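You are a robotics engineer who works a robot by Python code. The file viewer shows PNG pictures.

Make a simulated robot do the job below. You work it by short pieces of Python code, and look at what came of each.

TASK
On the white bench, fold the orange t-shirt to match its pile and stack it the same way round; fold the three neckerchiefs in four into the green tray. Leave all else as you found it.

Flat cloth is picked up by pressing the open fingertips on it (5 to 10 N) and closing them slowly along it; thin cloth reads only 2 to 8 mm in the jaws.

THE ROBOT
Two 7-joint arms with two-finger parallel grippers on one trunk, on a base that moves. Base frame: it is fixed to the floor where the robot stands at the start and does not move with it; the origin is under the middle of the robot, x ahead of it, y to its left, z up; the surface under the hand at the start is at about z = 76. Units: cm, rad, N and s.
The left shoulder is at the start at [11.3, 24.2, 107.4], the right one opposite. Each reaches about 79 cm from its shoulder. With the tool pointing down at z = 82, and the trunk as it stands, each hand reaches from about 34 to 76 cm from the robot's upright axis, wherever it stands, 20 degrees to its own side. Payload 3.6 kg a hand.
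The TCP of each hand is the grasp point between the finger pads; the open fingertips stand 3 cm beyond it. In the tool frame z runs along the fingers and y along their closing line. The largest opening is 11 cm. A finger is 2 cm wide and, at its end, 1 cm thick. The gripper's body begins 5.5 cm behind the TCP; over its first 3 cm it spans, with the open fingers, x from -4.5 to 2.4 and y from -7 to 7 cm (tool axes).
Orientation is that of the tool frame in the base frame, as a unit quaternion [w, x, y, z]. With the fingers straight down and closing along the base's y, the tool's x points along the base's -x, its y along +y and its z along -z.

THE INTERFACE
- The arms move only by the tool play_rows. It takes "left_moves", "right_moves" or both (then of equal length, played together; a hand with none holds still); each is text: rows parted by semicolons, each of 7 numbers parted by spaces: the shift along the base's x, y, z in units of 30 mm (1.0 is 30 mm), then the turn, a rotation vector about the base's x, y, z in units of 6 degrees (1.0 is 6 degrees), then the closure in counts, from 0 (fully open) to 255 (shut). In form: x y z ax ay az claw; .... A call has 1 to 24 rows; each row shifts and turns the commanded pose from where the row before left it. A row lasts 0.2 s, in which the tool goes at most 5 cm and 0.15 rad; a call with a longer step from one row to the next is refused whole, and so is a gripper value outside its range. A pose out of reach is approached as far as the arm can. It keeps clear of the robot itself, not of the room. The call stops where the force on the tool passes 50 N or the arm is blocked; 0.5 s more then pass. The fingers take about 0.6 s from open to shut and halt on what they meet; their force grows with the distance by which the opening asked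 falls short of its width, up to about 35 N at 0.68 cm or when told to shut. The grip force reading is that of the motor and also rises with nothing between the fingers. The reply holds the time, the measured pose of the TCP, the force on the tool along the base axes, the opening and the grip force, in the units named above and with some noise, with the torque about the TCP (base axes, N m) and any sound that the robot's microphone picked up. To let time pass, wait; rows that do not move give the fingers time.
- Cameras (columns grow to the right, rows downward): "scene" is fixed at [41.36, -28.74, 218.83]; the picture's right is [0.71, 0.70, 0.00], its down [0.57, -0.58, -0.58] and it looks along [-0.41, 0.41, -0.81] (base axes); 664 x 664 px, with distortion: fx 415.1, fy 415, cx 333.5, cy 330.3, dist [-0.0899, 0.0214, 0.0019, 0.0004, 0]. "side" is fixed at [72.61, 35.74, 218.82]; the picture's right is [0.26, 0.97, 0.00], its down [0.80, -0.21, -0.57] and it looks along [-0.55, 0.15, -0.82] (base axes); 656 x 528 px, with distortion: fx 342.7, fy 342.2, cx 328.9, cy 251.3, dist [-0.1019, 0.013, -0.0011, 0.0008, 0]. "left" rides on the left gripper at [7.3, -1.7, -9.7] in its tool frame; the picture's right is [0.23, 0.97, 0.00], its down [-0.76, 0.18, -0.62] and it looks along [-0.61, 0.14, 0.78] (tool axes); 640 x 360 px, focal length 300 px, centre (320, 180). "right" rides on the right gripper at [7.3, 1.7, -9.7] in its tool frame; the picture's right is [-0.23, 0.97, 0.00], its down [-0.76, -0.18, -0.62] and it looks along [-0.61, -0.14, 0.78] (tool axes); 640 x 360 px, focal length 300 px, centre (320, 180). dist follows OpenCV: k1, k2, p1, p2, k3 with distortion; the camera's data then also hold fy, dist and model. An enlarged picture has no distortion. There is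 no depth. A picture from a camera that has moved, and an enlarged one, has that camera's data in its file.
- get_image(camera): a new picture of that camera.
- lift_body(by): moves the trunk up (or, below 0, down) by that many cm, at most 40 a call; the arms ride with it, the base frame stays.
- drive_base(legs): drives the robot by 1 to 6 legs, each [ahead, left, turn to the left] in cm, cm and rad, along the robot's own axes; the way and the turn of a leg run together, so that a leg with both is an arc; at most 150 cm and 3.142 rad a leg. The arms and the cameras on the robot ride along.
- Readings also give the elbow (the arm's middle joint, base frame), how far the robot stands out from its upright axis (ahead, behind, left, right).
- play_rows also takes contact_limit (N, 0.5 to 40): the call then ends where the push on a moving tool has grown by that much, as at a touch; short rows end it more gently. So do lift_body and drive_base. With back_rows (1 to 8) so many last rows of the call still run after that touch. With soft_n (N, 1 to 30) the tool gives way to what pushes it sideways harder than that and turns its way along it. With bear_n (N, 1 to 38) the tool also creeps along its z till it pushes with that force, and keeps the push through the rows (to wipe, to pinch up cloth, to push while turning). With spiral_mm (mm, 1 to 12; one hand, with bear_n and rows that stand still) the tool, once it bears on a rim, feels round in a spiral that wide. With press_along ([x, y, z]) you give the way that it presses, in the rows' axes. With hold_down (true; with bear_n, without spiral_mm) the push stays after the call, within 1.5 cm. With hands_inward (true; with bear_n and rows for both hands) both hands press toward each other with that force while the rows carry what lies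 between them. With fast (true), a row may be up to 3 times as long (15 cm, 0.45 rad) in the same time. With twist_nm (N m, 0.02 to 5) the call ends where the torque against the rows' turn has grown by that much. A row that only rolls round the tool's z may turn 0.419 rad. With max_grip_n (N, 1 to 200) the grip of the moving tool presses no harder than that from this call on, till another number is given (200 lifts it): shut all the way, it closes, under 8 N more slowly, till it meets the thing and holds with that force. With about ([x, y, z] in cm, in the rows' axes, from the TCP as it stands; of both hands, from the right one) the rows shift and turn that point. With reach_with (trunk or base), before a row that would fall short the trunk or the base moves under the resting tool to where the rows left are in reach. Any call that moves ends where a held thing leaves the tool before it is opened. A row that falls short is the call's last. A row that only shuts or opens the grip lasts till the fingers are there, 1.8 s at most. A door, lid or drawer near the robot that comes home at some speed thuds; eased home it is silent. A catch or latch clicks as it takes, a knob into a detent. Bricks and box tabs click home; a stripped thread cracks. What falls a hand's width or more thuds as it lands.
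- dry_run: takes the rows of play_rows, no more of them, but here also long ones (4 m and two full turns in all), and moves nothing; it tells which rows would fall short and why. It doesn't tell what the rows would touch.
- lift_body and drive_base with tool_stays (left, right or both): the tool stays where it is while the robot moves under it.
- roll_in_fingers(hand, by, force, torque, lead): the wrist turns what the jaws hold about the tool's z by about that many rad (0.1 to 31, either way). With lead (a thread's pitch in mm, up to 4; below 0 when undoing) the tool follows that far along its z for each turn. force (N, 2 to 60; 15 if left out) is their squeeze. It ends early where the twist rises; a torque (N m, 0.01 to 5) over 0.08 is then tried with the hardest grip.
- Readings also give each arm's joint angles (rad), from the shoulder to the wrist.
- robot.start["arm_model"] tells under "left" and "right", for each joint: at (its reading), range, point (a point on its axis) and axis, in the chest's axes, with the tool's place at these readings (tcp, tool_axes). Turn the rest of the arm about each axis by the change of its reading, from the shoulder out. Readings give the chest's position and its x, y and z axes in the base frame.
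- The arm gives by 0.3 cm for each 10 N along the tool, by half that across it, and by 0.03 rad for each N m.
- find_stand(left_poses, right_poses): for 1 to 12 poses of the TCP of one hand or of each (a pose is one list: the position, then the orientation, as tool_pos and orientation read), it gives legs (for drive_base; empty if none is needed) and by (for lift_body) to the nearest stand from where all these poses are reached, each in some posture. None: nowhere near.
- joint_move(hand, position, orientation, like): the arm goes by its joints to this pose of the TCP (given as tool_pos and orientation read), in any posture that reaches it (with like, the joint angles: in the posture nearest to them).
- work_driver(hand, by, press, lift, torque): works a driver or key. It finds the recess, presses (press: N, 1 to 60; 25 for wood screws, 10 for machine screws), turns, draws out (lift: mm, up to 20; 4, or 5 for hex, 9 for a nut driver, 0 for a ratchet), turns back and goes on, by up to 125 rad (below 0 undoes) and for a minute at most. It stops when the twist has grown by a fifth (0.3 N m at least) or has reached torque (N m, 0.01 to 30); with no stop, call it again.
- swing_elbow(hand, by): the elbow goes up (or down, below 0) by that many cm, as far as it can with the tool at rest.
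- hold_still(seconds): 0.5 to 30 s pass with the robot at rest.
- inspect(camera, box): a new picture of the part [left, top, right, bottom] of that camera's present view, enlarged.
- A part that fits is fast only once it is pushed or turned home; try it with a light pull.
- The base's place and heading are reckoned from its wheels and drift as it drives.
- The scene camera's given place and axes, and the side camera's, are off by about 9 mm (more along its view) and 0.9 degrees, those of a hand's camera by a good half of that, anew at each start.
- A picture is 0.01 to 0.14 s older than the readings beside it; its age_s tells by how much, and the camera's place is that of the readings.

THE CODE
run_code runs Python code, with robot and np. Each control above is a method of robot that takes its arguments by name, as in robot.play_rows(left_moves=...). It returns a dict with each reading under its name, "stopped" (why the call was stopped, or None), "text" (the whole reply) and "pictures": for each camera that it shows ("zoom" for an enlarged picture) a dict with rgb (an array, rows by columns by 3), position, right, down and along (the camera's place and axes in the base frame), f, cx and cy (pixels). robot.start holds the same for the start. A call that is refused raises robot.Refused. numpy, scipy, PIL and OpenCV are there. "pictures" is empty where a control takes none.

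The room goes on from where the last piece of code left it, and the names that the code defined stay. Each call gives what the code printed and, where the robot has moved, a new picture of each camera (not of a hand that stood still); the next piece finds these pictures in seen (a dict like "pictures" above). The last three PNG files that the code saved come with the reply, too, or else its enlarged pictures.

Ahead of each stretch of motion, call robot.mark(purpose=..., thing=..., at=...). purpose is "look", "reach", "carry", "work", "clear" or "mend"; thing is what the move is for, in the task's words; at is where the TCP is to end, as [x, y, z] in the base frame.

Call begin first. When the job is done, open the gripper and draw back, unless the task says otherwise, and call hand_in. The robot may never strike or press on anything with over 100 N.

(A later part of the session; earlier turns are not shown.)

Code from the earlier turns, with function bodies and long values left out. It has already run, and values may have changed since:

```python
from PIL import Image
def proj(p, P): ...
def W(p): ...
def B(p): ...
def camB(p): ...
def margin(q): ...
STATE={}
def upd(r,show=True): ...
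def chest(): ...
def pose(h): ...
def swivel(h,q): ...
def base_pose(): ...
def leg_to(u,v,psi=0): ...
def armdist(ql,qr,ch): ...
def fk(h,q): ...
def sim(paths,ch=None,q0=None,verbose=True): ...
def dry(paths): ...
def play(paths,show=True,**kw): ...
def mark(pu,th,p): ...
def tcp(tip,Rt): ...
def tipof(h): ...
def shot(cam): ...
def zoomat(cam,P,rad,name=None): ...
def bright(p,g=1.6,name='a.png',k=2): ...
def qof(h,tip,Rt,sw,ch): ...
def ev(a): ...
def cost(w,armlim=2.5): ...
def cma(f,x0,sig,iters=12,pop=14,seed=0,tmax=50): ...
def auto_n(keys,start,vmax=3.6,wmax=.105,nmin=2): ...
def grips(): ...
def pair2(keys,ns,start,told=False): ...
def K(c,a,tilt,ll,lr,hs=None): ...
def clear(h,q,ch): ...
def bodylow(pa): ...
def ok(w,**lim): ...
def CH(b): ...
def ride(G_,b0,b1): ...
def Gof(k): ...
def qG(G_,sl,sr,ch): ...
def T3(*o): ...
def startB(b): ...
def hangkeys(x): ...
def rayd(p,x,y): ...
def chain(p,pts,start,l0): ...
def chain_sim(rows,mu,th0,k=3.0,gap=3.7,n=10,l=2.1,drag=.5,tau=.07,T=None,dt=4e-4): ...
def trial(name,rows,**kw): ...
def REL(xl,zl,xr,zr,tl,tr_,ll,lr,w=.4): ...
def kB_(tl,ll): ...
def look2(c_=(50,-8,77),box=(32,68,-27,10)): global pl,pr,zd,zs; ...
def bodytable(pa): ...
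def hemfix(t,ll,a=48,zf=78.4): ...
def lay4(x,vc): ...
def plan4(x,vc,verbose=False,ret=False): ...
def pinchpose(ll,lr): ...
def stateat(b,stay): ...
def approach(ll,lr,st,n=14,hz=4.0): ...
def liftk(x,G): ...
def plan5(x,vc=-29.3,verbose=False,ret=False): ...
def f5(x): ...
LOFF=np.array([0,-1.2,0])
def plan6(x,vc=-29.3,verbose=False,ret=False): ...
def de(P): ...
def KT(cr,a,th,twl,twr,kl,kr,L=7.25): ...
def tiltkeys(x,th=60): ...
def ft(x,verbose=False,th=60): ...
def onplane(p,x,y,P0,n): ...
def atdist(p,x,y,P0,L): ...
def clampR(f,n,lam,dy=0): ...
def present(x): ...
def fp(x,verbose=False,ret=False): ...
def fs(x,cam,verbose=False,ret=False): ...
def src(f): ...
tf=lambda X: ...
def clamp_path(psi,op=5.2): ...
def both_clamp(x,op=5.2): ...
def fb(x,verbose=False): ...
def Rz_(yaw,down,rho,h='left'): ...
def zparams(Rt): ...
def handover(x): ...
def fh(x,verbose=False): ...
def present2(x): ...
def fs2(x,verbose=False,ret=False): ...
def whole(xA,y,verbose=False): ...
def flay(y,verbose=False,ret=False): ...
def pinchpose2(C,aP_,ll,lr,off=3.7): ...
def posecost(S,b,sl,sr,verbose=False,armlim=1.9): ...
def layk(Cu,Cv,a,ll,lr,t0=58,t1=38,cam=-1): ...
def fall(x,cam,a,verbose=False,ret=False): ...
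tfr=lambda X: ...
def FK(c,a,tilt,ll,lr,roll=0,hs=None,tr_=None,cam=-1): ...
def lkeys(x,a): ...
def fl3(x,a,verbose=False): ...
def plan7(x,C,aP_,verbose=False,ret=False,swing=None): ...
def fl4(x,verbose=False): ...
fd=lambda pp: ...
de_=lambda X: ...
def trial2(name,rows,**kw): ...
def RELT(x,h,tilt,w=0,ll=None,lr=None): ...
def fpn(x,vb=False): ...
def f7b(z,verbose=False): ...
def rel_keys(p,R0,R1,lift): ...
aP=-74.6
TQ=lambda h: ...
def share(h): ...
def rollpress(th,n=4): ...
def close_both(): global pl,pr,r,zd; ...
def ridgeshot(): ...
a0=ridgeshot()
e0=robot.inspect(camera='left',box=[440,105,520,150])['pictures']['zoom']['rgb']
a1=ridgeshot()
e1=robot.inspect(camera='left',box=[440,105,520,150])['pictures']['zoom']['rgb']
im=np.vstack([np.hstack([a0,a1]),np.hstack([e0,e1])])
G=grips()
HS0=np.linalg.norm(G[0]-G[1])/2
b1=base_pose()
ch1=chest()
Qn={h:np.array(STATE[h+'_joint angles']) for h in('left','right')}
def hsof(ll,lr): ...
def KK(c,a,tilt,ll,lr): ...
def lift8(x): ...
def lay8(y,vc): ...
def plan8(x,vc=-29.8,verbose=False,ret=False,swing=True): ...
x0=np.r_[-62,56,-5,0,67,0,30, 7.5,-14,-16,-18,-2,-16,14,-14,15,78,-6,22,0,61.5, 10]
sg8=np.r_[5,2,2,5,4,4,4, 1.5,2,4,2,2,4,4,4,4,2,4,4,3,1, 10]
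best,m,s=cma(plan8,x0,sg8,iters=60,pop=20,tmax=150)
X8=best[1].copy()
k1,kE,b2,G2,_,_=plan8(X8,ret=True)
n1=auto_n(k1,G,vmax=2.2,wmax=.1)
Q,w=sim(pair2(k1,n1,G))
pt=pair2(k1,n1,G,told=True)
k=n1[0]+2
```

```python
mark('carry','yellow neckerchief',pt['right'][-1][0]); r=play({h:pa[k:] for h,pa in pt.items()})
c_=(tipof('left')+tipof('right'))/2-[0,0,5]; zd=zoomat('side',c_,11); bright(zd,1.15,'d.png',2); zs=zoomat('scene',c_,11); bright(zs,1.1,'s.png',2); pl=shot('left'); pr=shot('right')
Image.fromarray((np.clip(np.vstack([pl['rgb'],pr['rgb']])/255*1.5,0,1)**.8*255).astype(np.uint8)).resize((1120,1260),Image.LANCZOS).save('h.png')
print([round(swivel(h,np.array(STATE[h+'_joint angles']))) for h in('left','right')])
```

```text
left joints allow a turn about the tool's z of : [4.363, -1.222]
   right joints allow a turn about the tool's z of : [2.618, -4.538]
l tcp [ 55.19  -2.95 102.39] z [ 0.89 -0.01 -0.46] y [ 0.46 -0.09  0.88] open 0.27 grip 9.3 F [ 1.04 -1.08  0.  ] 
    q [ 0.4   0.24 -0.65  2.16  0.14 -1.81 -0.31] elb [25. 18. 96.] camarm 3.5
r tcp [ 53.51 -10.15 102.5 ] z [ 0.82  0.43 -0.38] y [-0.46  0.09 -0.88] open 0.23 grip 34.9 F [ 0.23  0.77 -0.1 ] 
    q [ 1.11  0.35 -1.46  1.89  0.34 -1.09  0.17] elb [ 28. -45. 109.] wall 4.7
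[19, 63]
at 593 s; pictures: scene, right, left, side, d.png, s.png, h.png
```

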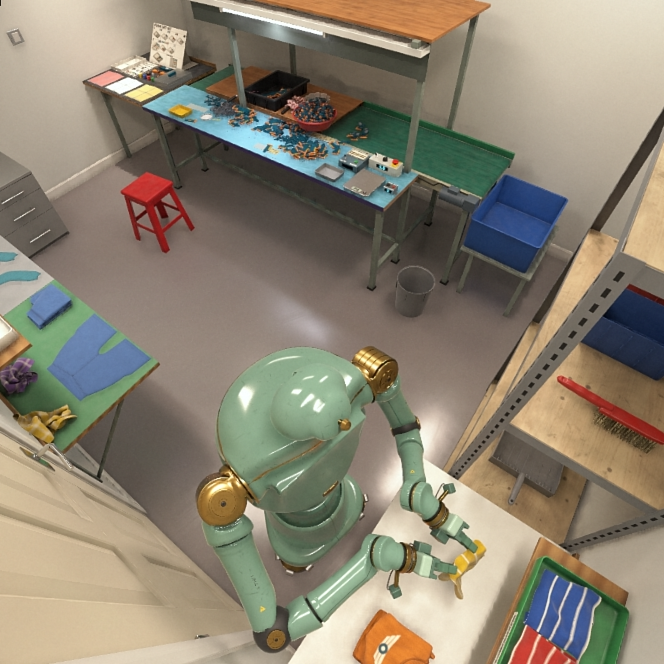

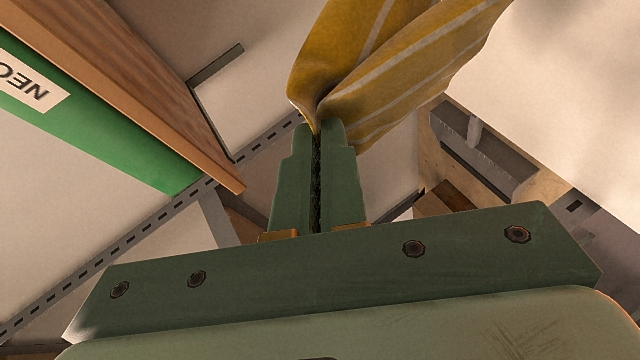

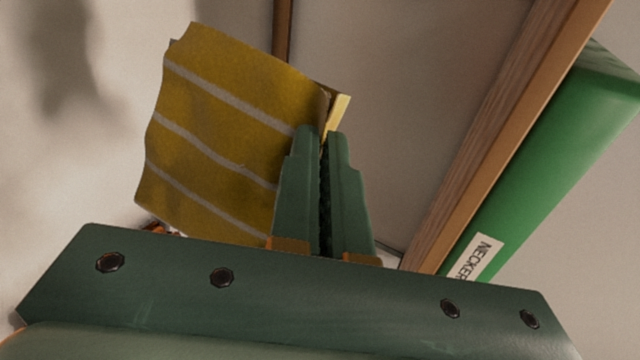

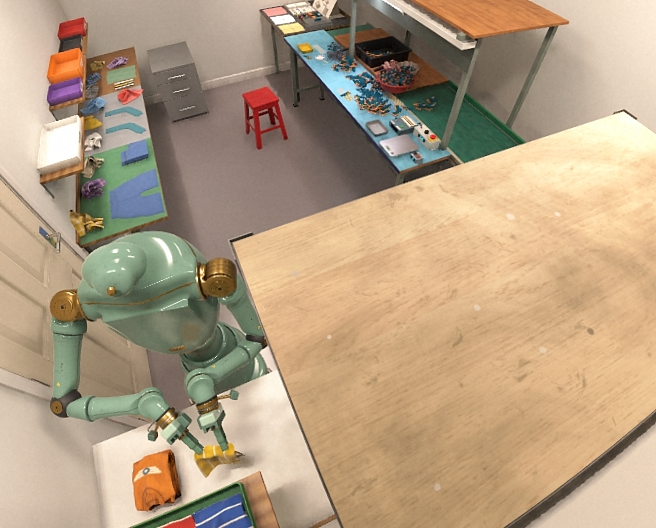

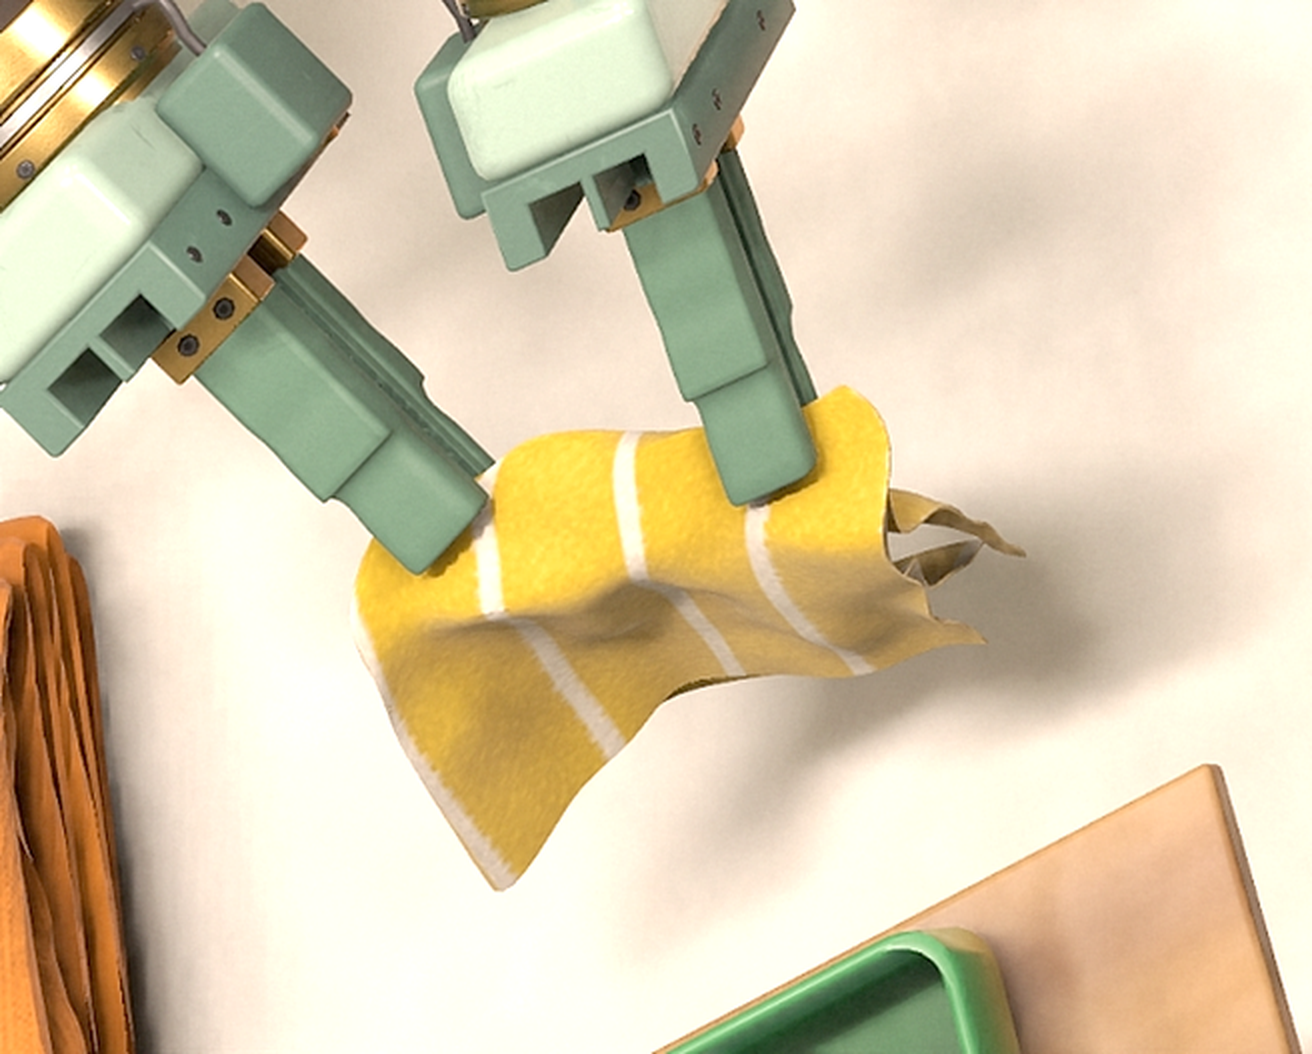

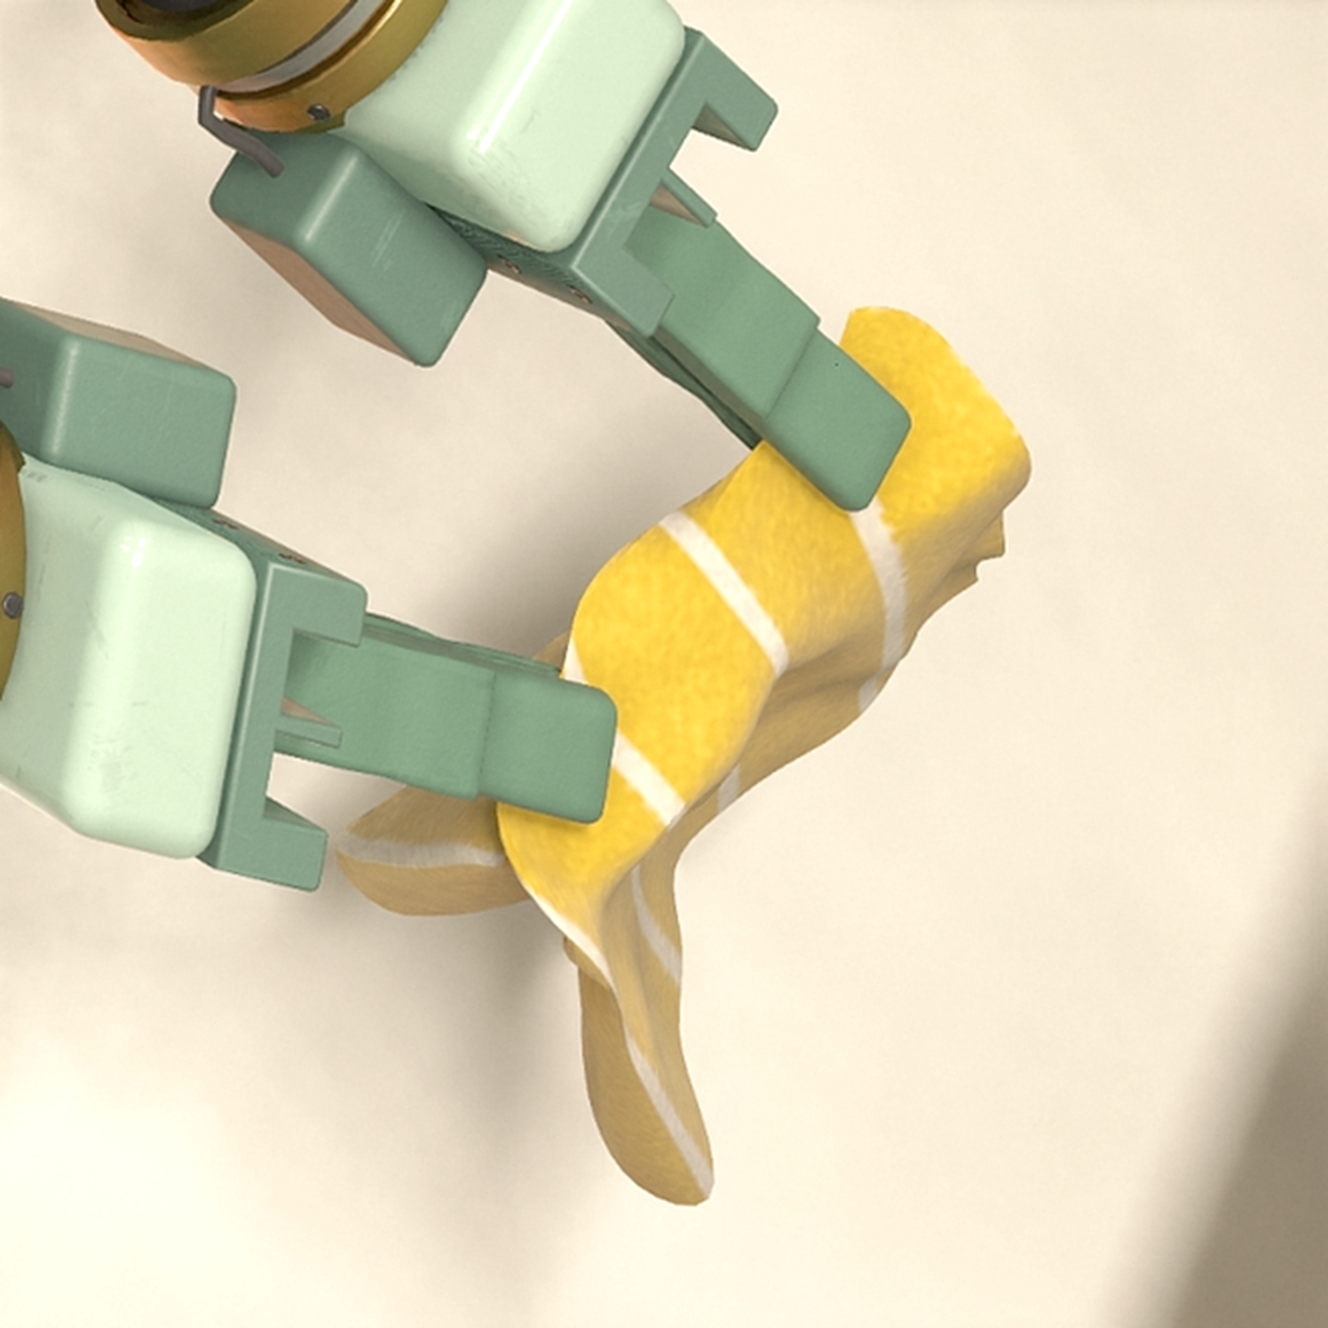

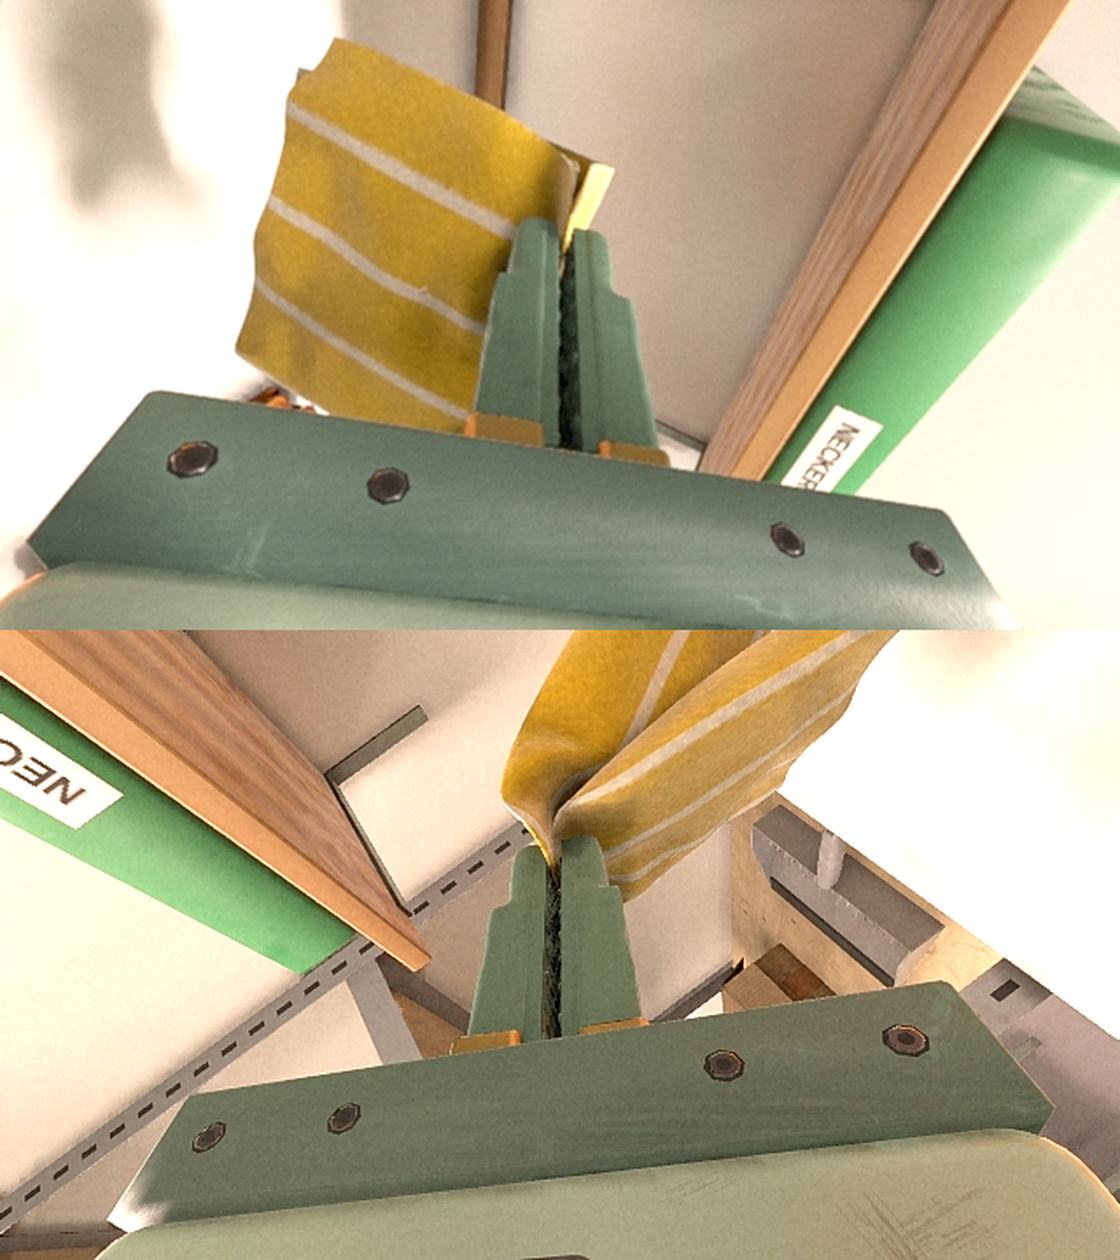

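```python
pl2=dict(pl); pl2['position']=pl['position']-LOFF; k_=2/1.75; Gn=grips(); aN=-11.3; dN=np.array([np.cos(np.radians(aN)),np.sin(np.radians(aN)),0]); eN=np.array(ev(aN)); cN=(Gn[0]+Gn[1])/2
de_=lambda X:np.round([(X-cN)@dN,(X-cN)@eN,X[2]-cN[2]],1)
for nm,o in (('near half, right corner',((zs,340,852),(pl2,237*k_,352*k_))),('far half, right corner',((zs,705,1198),(zd,500,888))),('near half, left corner',((zd,1025,552),(pl2,335*k_,38*k_))),('far half s3 end',((zd,615,750),(zs,680,980))),('far half s2 end',((zd,735,676),(zs,728,812))),('far half s1 end',((zd,862,670),(zs,865,710))),('far half left corner',((zd,985,640),(zs,1000,552))),('ridge left end',((zd,845,388),(zs,855,310)))):
    X,e=T3(*o); print(nm,de_(X),e)
for nm,(x,y),(x2,y2) in (('near s1',(290,102),(873,665)),('near s2',(268,200),(845,715)),('near s3',(255,285),(815,748))):
    print(nm,[ (de_(X),e) for X,e in [T3((pl2,x*k_,y*k_),(pr,x2*k_,(y2-630)*k_))]])
print('tips',de_(tipof('left')-LOFF),de_(tipof('right')))
```

```text
near half, right corner [ -0.2  -5.7 -13. ] [0.14, 0.14]
far half, right corner [  7.4  -5.8 -10. ] [0.04, 0.04]
near half, left corner [  3.1   7.1 -11.2] [0.18, 0.18]
far half s3 end [  5.1  -3.2 -10.8] [0.01, 0.01]
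far half s2 end [  4.1  -0.2 -11.1] [0.0, 0.0]
far half s1 end [  4.8   3.  -10.8] [0.07, 0.07]
far half left corner [ 4.9  6.6 -9.1] [0.05, 0.05]
ridge left end [-0.4  5.3 -0.9] [0.01, 0.01]
near s1 [(array([  3.4,   3.6, -15.6]), [1.21, 1.21])]
near s2 [(array([  0.8,   1.1, -12.1]), [0.15, 0.15])]
near s3 [(array([-0.8, -0.7, -9.7]), [0.62, 0.62])]
tips [ 0.9  3.9 -0.5] [ 0.4 -3.4 -0.2]
at 593 s; pictures: none, as the robot has not moved
```

```python
G1=grips(); Qn={h:np.array(STATE[h+'_joint angles']) for h in('left','right')}; ch1=chest(); b1=base_pose()
def lay9(y,vc):
    bu,bv,bpsi,v1,a,l1,r1,l2,r2,t1,l0,r0,a0,u1=y[:14]
    return [KK([u1,v1,130.5],a0,76,l0,r0),KK([73,(v1+vc)/2,131.3],(a+a0)/2,76,(l0+l1)/2,(r0+r1)/2),KK([82,vc,129],a,t1+4,l1,r1),KK([84.6,vc,126.5],a,t1,l1,r1),KK([78.5,vc,120.3],a*.7,48,l1*.6+l2*.4,r1*.6+r2*.4),
            KK([76.2,vc,116.2],a*.5,33,l2,r2),KK([73.2,vc,114.2],a*.3,25,l2,r2)]
def plan9(y,vc=-29.8,verbose=False,ret=False):
    q=qG(G1,20,y[14],ch1)['right']
    if q is None: return 1e4
    Q={'left':Qn['left'],'right':q}; b2=(y[0],y[1],y[2]/100); G2=ride(G1,b1,b2); kE=lay9(y,vc); p2=pair2(kE,auto_n(kE,G2,vmax=7.,wmax=.28,nmin=1),G2); Q2,w2=sim(p2,ch=CH(b2),q0=Q,verbose=verbose)
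    if ret: return kE,b2,G2,Q,Q2
    w2=dict(w2); c=(G2[0]+G2[1])/2
    for h in 'lr': w2[h+'.shelf']=(w2[h+'.shelf'][0]+.4,0)
    reg=max(0,y[0]-11)**2+.02*y[4]**2+max(0,-16.8-y[1])**2+.002*(y[0]-6)**2+.001*((y[5]-13)**2+(y[7]-13)**2+(y[6]-38)**2+(y[8]-38)**2)+.0003*((y[10]-13)**2+(y[11]-38)**2)+max(0,y[13]-60)**2+.003*y[12]**2+.01*max(0,66-y[9])**2+.01*max(0,y[9]-76)**2
    reg+=.3*max(0,c[0]-60.5)**2+.01*max(0,abs(c[1]-y[3])-4)**2+.004*max(0,y[3]+21)**2*0
    return cost(w2,armlim=1.8)+reg+max(0,1.8-min(bodylow(p2['left'][-5:]),bodylow(p2['right'][-5:])))**2*3
y0=X8[7:].copy(); y0[1]=-16.8; y0[9]=70; y0[13]=60; print(plan9(y0,verbose=True))
best,m,s=cma(plan9,y0,sg8[7:]*.8,iters=70,pop=20,tmax=130); Y9=best[1].copy(); print(round(best[0],2),Y9); plan9(Y9,verbose=True); kE,b2,G2,Qs,_=plan9(Y9,ret=True); print((G2[0]+G2[1])/2)
for s_ in range(60,int(Y9[14])-5,-10):
    q=qof('right',tipof('right'),pose('right')[1],s_,ch1); d=clear('right',q,ch1); kk=min(d,key=d.get); print(s_,q,round(margin(q),2),kk,round(d[kk],1),round(armdist(Qn['left'],q,ch1),1),(ch1[0]+ch1[1]@fk('right',q)[2][3]).round(1))
print([k_ for k_ in STATE if 'stand' in k_ or 'out' in k_],[STATE[k_] for k_ in STATE if 'stand' in k_ or 'out' in k_]); print([ln for ln in robot.start['text'].split('\n') if 'stand' in ln.lower()][:3])
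```

```text
sim 15 rows {'l.shelf': (3.08, 14), 'l.torso': (1.61, 4), 'l.camarm': (3.29, 15), 'l.jl': (0.09, 5), 'l.step': (-3.56, 3), 'l.turn': (-0.13, 14), 'r.shelf': (2.76, 14), 'r.torso': (1.82, 1), 'r.camarm': (4.61, 15), 'r.step': (-3.54, 3), 'r.turn': (-0.11, 14), 'arms': (1.76, 5)}
    left [ 1.37 -0.3  -0.22  0.9   0.83 -2.07 -0.36] sw 4
    right [ 1.35 -0.05 -0.17  0.91  1.32 -2.07 -0.75] sw 7
3.109783688674833
1.25 [  5.85 -16.84 -15.54 -13.71  -1.34  -1.03  30.54 -15.52  32.85  76.89   5.08  32.48  -0.63  59.69  15.61]
sim 16 rows {'l.shelf': (3.02, 15), 'l.torso': (2.92, 4), 'l.camarm': (3.4, 2), 'l.jl': (0.14, 16), 'l.step': (-3.4, 3), 'l.turn': (-0.11, 12), 'r.wall': (3.84, 13), 'r.shelf': (2.31, 15), 'r.torso': (3.59, 1), 'r.camarm': (4.49, 4), 'r.step': (-3.38, 3), 'r.turn': (-0.1, 13), 'arms': (2.37, 1)}
    left [ 1.38 -0.27 -0.23  0.87  0.85 -2.02 -0.39] sw 5
    right [ 1.44  0.02 -0.36  0.72  1.52 -1.86 -0.9 ] sw 20
[ 59.05 -12.   101.52]
60 [ 1.07  0.35 -1.42  1.9   0.34 -1.09  0.12] 0.62 wall 4.9 1.2 [ 27.3 -45.2 108.2]
50 [ 0.93  0.32 -1.26  1.9   0.36 -1.1  -0.06] 0.62 camarm 5.3 1.2 [ 25.3 -44.  105. ]
40 [ 0.8   0.26 -1.12  1.9   0.37 -1.11 -0.24] 0.62 camarm 5.3 1.2 [ 23.3 -42.1 102.1]
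30 [ 0.68  0.2  -0.98  1.9   0.39 -1.13 -0.41] 0.6 camarm 5.5 1.2 [ 21.3 -39.8  99.7]
20 [ 0.57  0.11 -0.85  1.9   0.4  -1.14 -0.59] 0.51 torso 4.4 1.2 [ 19.2 -37.   97.8]
['stands out', "left joints allow a turn about the tool's z of", "right joints allow a turn about the tool's z of"] [[54.0, 30.0, 37.0, 38.0], [4.363, -1.222], [2.618, -4.538]]
['stands out: [53.0, 27.0, 51.0, 45.0]']
at 593 s; pictures: none, as the robot has not moved
```

```python
ze=(ch1[0]+ch1[1]@fk('right',qof('right',tipof('right'),pose('right')[1],14.5,ch1))[2][3])[2]; by=round(float(ze-B(STATE['right_elbow'])[2]),1); print(by)
mark('carry','yellow neckerchief',pose('right')[0])
r=upd(robot.swing_elbow(hand='right',by=by),False); qr=np.array(STATE['right_joint angles']); print(r['stopped'],swivel('right',qr),qr,B(STATE['right_elbow']))
b2=(5.9,-16.7,-.155); chT=CH(b2); d={h:clear(h,np.array(STATE[h+'_joint angles']),chT) for h in('left','right')}; print({h:sorted([(round(v,1),k) for k,v in d[h].items()])[:3] for h in d})
if swivel('right',qr)<22 and d['right']['wall']>3.5:
    G2=ride(grips(),base_pose(),b2); mark('carry','yellow neckerchief',tcp(G2[1],G2[3]))
    r=upd(robot.drive_base(legs=[leg_to(*b2)])); print(r['stopped'],base_pose(),chest()[0],CH(base_pose())[0])
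    c_=(tipof('left')+tipof('right'))/2-[0,0,5]; zd=zoomat('side',c_,11); bright(zd,1.15,'d.png',2); zs=zoomat('scene',c_,11); bright(zs,1.1,'s.png',2)
```

```text
-12.2
None 16.36345861009942 [ 0.53  0.08 -0.81  1.89  0.4  -1.15 -0.64] [ 18.58 -35.78  97.31]
{'left': [(np.float64(3.5), 'camarm'), (np.float64(6.3), 'torso'), (np.float64(12.6), 'shelf')], 'right': [(np.float64(3.6), 'torso'), (np.float64(5.8), 'camarm'), (np.float64(6.0), 'wall')]}
l tcp [ 57.91  -9.23 102.37] z [ 0.89  0.03 -0.46] y [ 0.46 -0.07  0.88] open 0.27 grip 9.7 F [ 1.02  0.04 -0.2 ] 
    q [ 0.4   0.24 -0.65  2.15  0.14 -1.81 -0.31] elb [27. 11. 96.] camarm 3.5
r tcp [ 56.51 -16.44 102.49] z [ 0.8   0.46 -0.39] y [-0.47  0.08 -0.88] open 0.23 grip 35.0 F [ 0.26  0.36 -0.2 ] 
    q [ 0.53  0.08 -0.81  1.89  0.39 -1.15 -0.64] elb [ 23. -44.  97.] torso 3.6
None (np.float64(6.160465862183167), np.float64(-16.1678186642749), np.float64(-0.15282496193148398)) [  9.56 -16.79 125.03] [  9.79 -16.73 124.95]
at 597 s; pictures: scene, right, left, side, d.png, s.png
```

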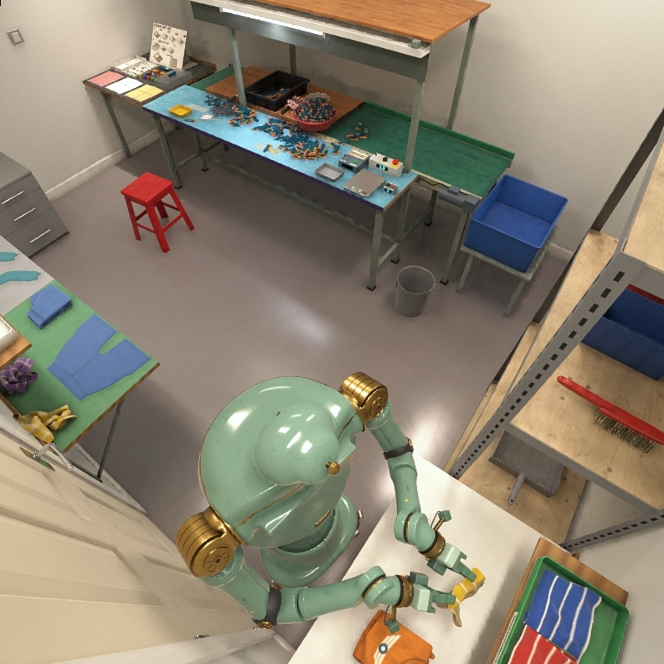

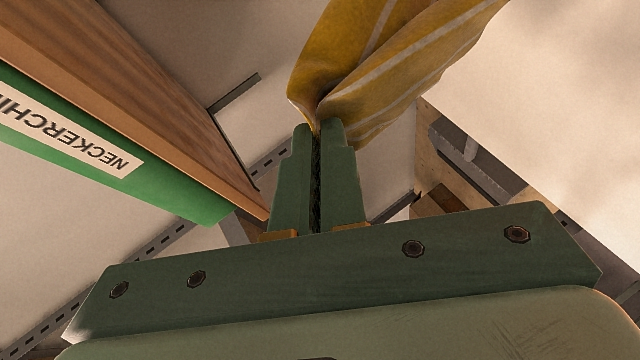

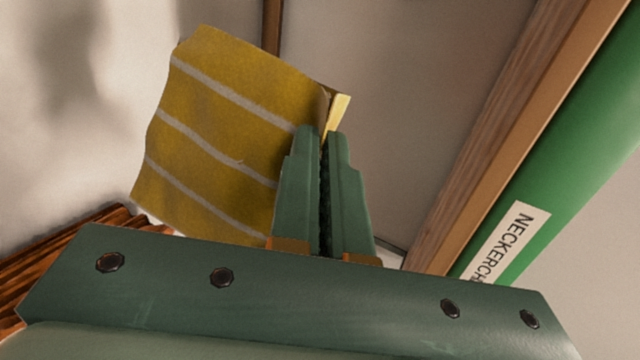

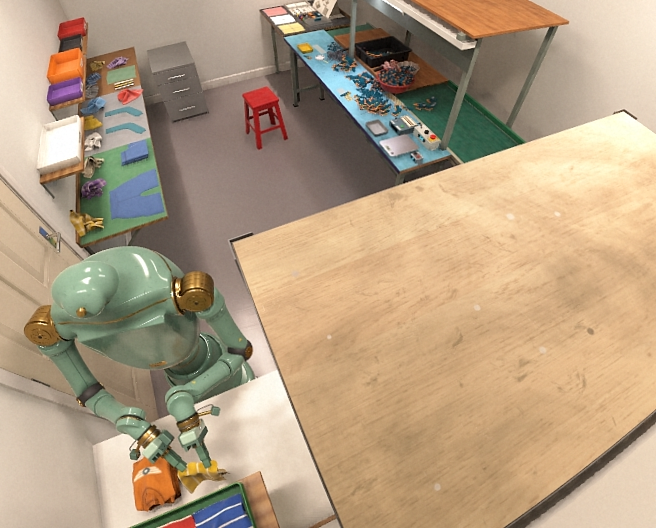

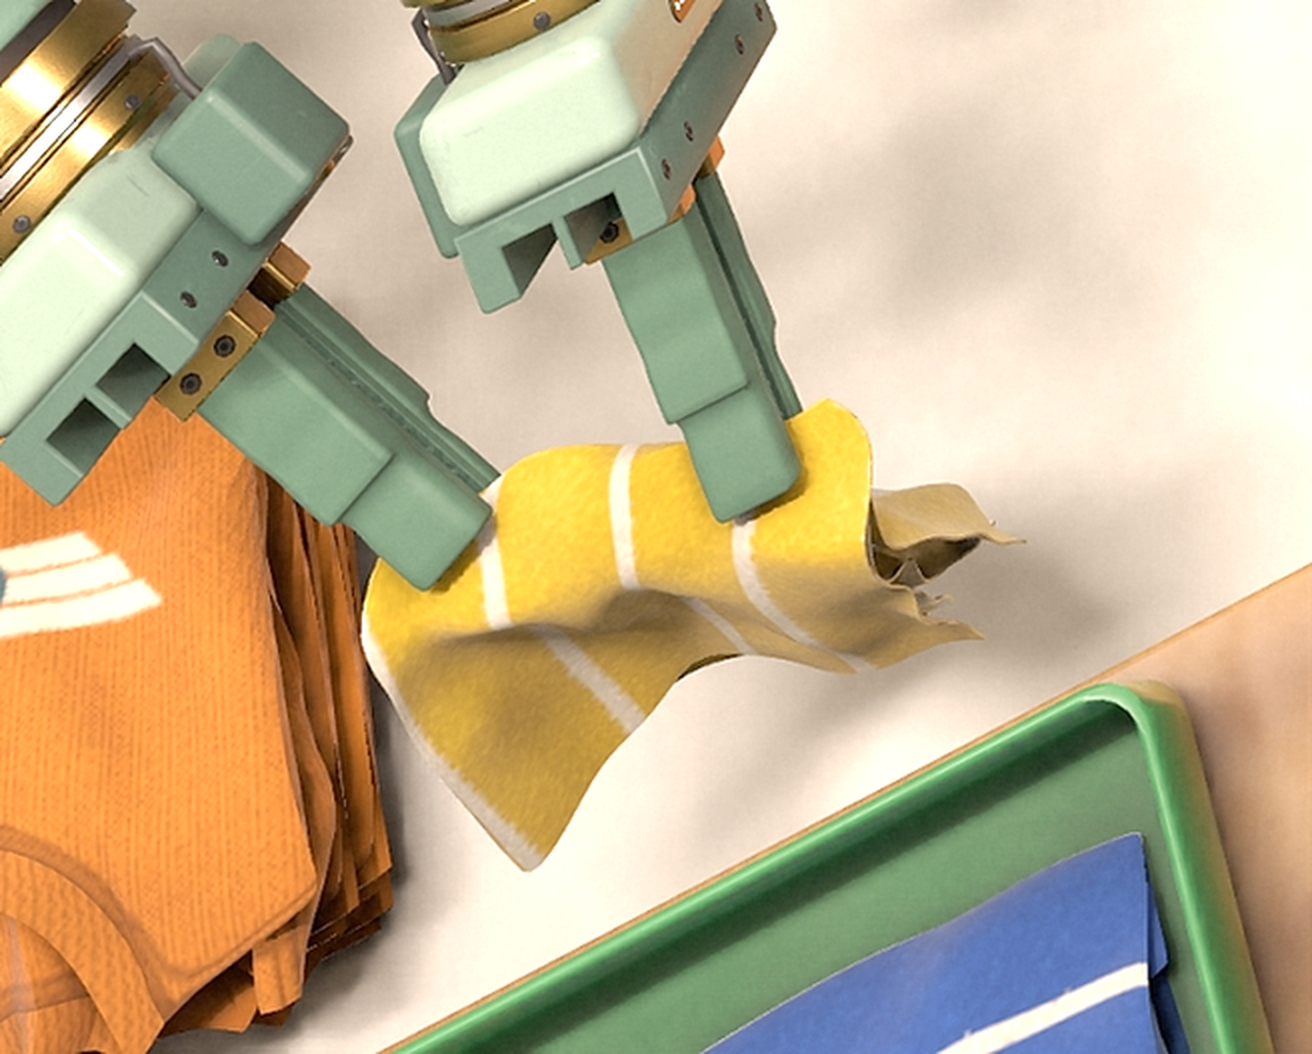

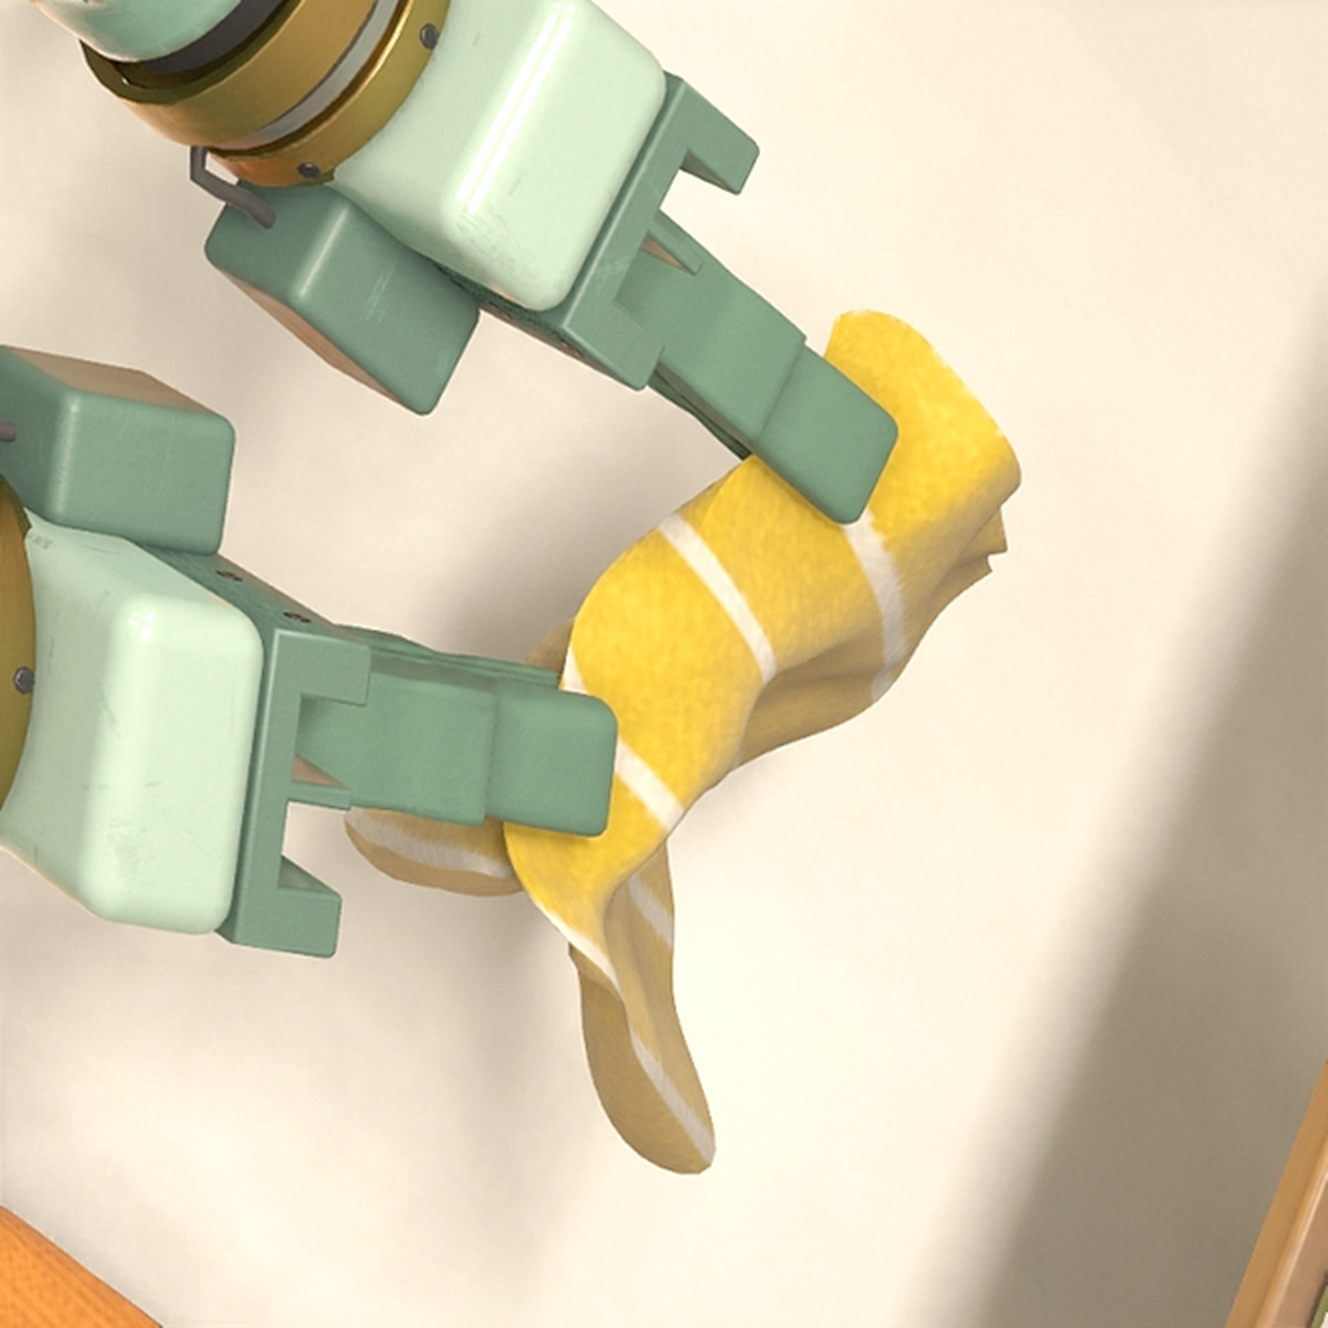

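```python
for h,a_,b_ in(('right',(462,553),(612,770)),('left',(764,502),(878,478))):
    X,e=T3((zd,*a_),(zs,*b_)); Rt=pose(h)[1]; up=Rt[:,1]*np.sign(Rt[2,1]); P=tipof(h)+up*.9
    print(h,X,e,'told',P.round(1),' side px',(np.array(proj(zd,P))*2).round(),a_,' scene px',(np.array(proj(zs,P))*2).round(),b_)
print(zd['f']/np.linalg.norm(zd['position']-P)*2,'px/cm')
G1=grips(); Qn={h:np.array(STATE[h+'_joint angles']) for h in('left','right')}; ch1=chest(); b1=base_pose()
def lay10(y,vc):
    v1,a,l1,r1,l2,r2,t1,l0,r0,a0=y
    return [KK([57.6,(v1-11.8)/2,116],(a0-9)/2,70,(l0+9)/2,(r0+35)/2),KK([60,v1,130.3],a0,76,l0,r0),KK([72,(v1+vc)/2-2,131.5],(a+a0)/2,76,(l0+l1)/2,(r0+r1)/2),KK([81.5,vc,129.3],a,t1+1,l1,r1),KK([84.3,vc,126.5],a,t1,l1,r1),KK([78.5,vc,120.3],a*.7,48,l1*.6+l2*.4,r1*.6+r2*.4),
            KK([76.2,vc,116.2],a*.5,33,l2,r2),KK([73.2,vc,114.2],a*.3,25,l2,r2)]
def plan10(y,vc=-29.8,verbose=False):
    kE=lay10(y,vc); p2=pair2(kE,auto_n(kE,G1,vmax=6.,wmax=.24,nmin=1),G1); Q2,w2=sim(p2,ch=ch1,q0=Qn,verbose=verbose); w2=dict(w2)
    for h in 'lr': w2[h+'.shelf']=(w2[h+'.shelf'][0]+.3,0)
    reg=.02*y[1]**2+.001*((y[2]-13)**2+(y[4]-13)**2+(y[3]-38)**2+(y[5]-38)**2)+.0003*((y[7]-13)**2+(y[8]-38)**2)+.003*y[9]**2+.01*max(0,70-y[6])**2+.01*max(0,y[6]-78)**2+.002*(y[0]+16)**2
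    return cost(w2,armlim=1.8)+reg+max(0,1.9-min(bodylow(p2['left'][-5:]),bodylow(p2['right'][-5:])))**2*3
y0=np.r_[Y9[3:10],Y9[10:13]]; print(plan10(y0,verbose=True))
best,m,s=cma(plan10,y0,[2,1.5,3,3,3,3,2,3,3,3],iters=40,pop=16,tmax=80); Y10=best[1].copy(); print(round(best[0],2),Y10); plan10(Y10,verbose=True)
```

```text
right [ 58.99 -15.43 100.86] [0.0, 0.0] told [ 59.3 -15.1 102.1]  side px [458. 563.] (462, 553)  scene px [655. 766.] (612, 770)
left [ 61.02  -8.44 100.61] [0.05, 0.05] told [ 61.   -9.2 101.8]  side px [717. 518.] (764, 502)  scene px [875. 511.] (878, 478)
31.836302115598784 px/cm
sim 18 rows {'l.shelf': (3.02, 17), 'l.torso': (2.29, 4), 'l.camarm': (3.35, 2), 'l.jl': (0.11, 18), 'l.step': (-1.3, 10), 'l.turn': (-0.02, 15), 'r.wall': (3.35, 10), 'r.shelf': (2.31, 17), 'r.torso': (3.94, 1), 'r.camarm': (4.42, 5), 'r.step': (-1.27, 10), 'r.turn': (-0.02, 13), 'arms': (2.33, 1)}
    left [ 1.39 -0.29 -0.22  0.84  0.82 -1.99 -0.41] sw 4
    right [ 1.43  0.04 -0.34  0.74  1.52 -1.88 -0.9 ] sw 19
1.8930713358351678
1.45 [-12.55  -1.35  -0.72  33.35 -17.22  34.74  78.21   5.38  30.31   0.28]
sim 18 rows {'l.shelf': (2.95, 17), 'l.torso': (2.39, 4), 'l.camarm': (3.35, 2), 'l.jl': (0.13, 18), 'l.step': (-1.52, 10), 'l.turn': (-0.03, 13), 'r.wall': (3.52, 10), 'r.shelf': (2.19, 17), 'r.torso': (3.83, 1), 'r.camarm': (4.38, 5), 'r.step': (-1.52, 10), 'r.turn': (-0.03, 13), 'arms': (2.03, 6)}
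    left [ 1.38 -0.28 -0.22  0.86  0.85 -1.99 -0.41] sw 4
    right [ 1.43  0.04 -0.34  0.72  1.55 -1.87 -0.92] sw 19
at 597 s; pictures: none, as the robot has not moved
```

```python
vc=-29.8; kE=lay10(Y10,vc); kA=kE[:4]; nA=auto_n(kA,G1,vmax=3.1,wmax=.1); nA[-1]+=1; pA=pair2(kA,nA,G1); Q,w=sim(pA); pt=pair2(kA,nA,G1,told=True); t_=dry(pt); print(nA)
print(np.array([(a[0]+3*a[1][:,2]+b[0]+3*b[1][:,2])/2 for a,b in zip(pA['left'],pA['right'])]).round(1).tolist())
if ok(w) and 'every row is in reach' in str(t_):
    mark('carry','yellow neckerchief',pt['right'][-1][0]); r=play(pt)
    pl=shot('left'); pr=shot('right'); bright(pl,1.6,'a.png',2); bright(pr,1.6,'b.png',2)
```

```text
sim 21 rows {'l.torso': (2.28, 7), 'l.camarm': (3.35, 3), 'r.wall': (3.84, 19), 'r.torso': (3.76, 1), 'r.camarm': (4.38, 8), 'arms': (2.03, 10)}
    left [ 1.47 -0.19 -0.71  0.89  0.1  -1.3  -0.33] sw 34
    right [ 1.38  0.04 -0.27  0.92  1.25 -1.03 -1.71] sw 15
dry: every row is in reach
[5, 5, 6, 5]
[[59.7, -11.5, 101.2], [59.6, -11.5, 102.2], [59.2, -11.6, 104.9], [58.8, -11.8, 108.5], [58.5, -11.9, 112.4], [58.3, -12.0, 115.7], [58.5, -12.1, 119.0], [58.8, -12.1, 122.7], [59.3, -12.2, 126.2], [60.0, -12.2, 128.8], [60.7, -12.3, 130.1], [61.9, -13.0, 130.5], [63.7, -14.6, 130.8], [65.8, -16.6, 131.0], [68.2, -19.0, 131.2], [70.6, -21.2, 131.3], [72.7, -23.0, 131.3], [75.0, -24.7, 131.1], [77.5, -26.4, 130.6], [79.8, -28.0, 129.9], [81.6, -29.2, 129.4], [82.2, -29.7, 129.2]]
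   left joints allow a turn about the tool's z of : [3.142, -3.491]
   right joints allow a turn about the tool's z of : [5.061, -1.222]
l tcp [ 79.72 -27.3  129.68] z [ 0.98 -0.03 -0.19] y [ 0.19 -0.    0.98] open 0.27 grip 9.3 F [ 0.81 -1.24  0.  ] 
    q [ 1.49 -0.24 -0.68  0.83  0.06 -1.28 -0.33] elb [ 43.  -7. 122.] torso 4.6
r tcp [ 79.4  -34.88 129.64] z [ 0.83  0.53 -0.16] y [-0.19  0.01 -0.98] open 0.23 grip 35.1 F [ 0.06  1.61 -0.1 ] 
    q [ 1.38  0.05 -0.3   0.93  1.26 -1.02 -1.7 ] elb [ 38. -46. 119.] wall 3.6
at 602 s; pictures: scene, right, left, side, a.png, b.png
```

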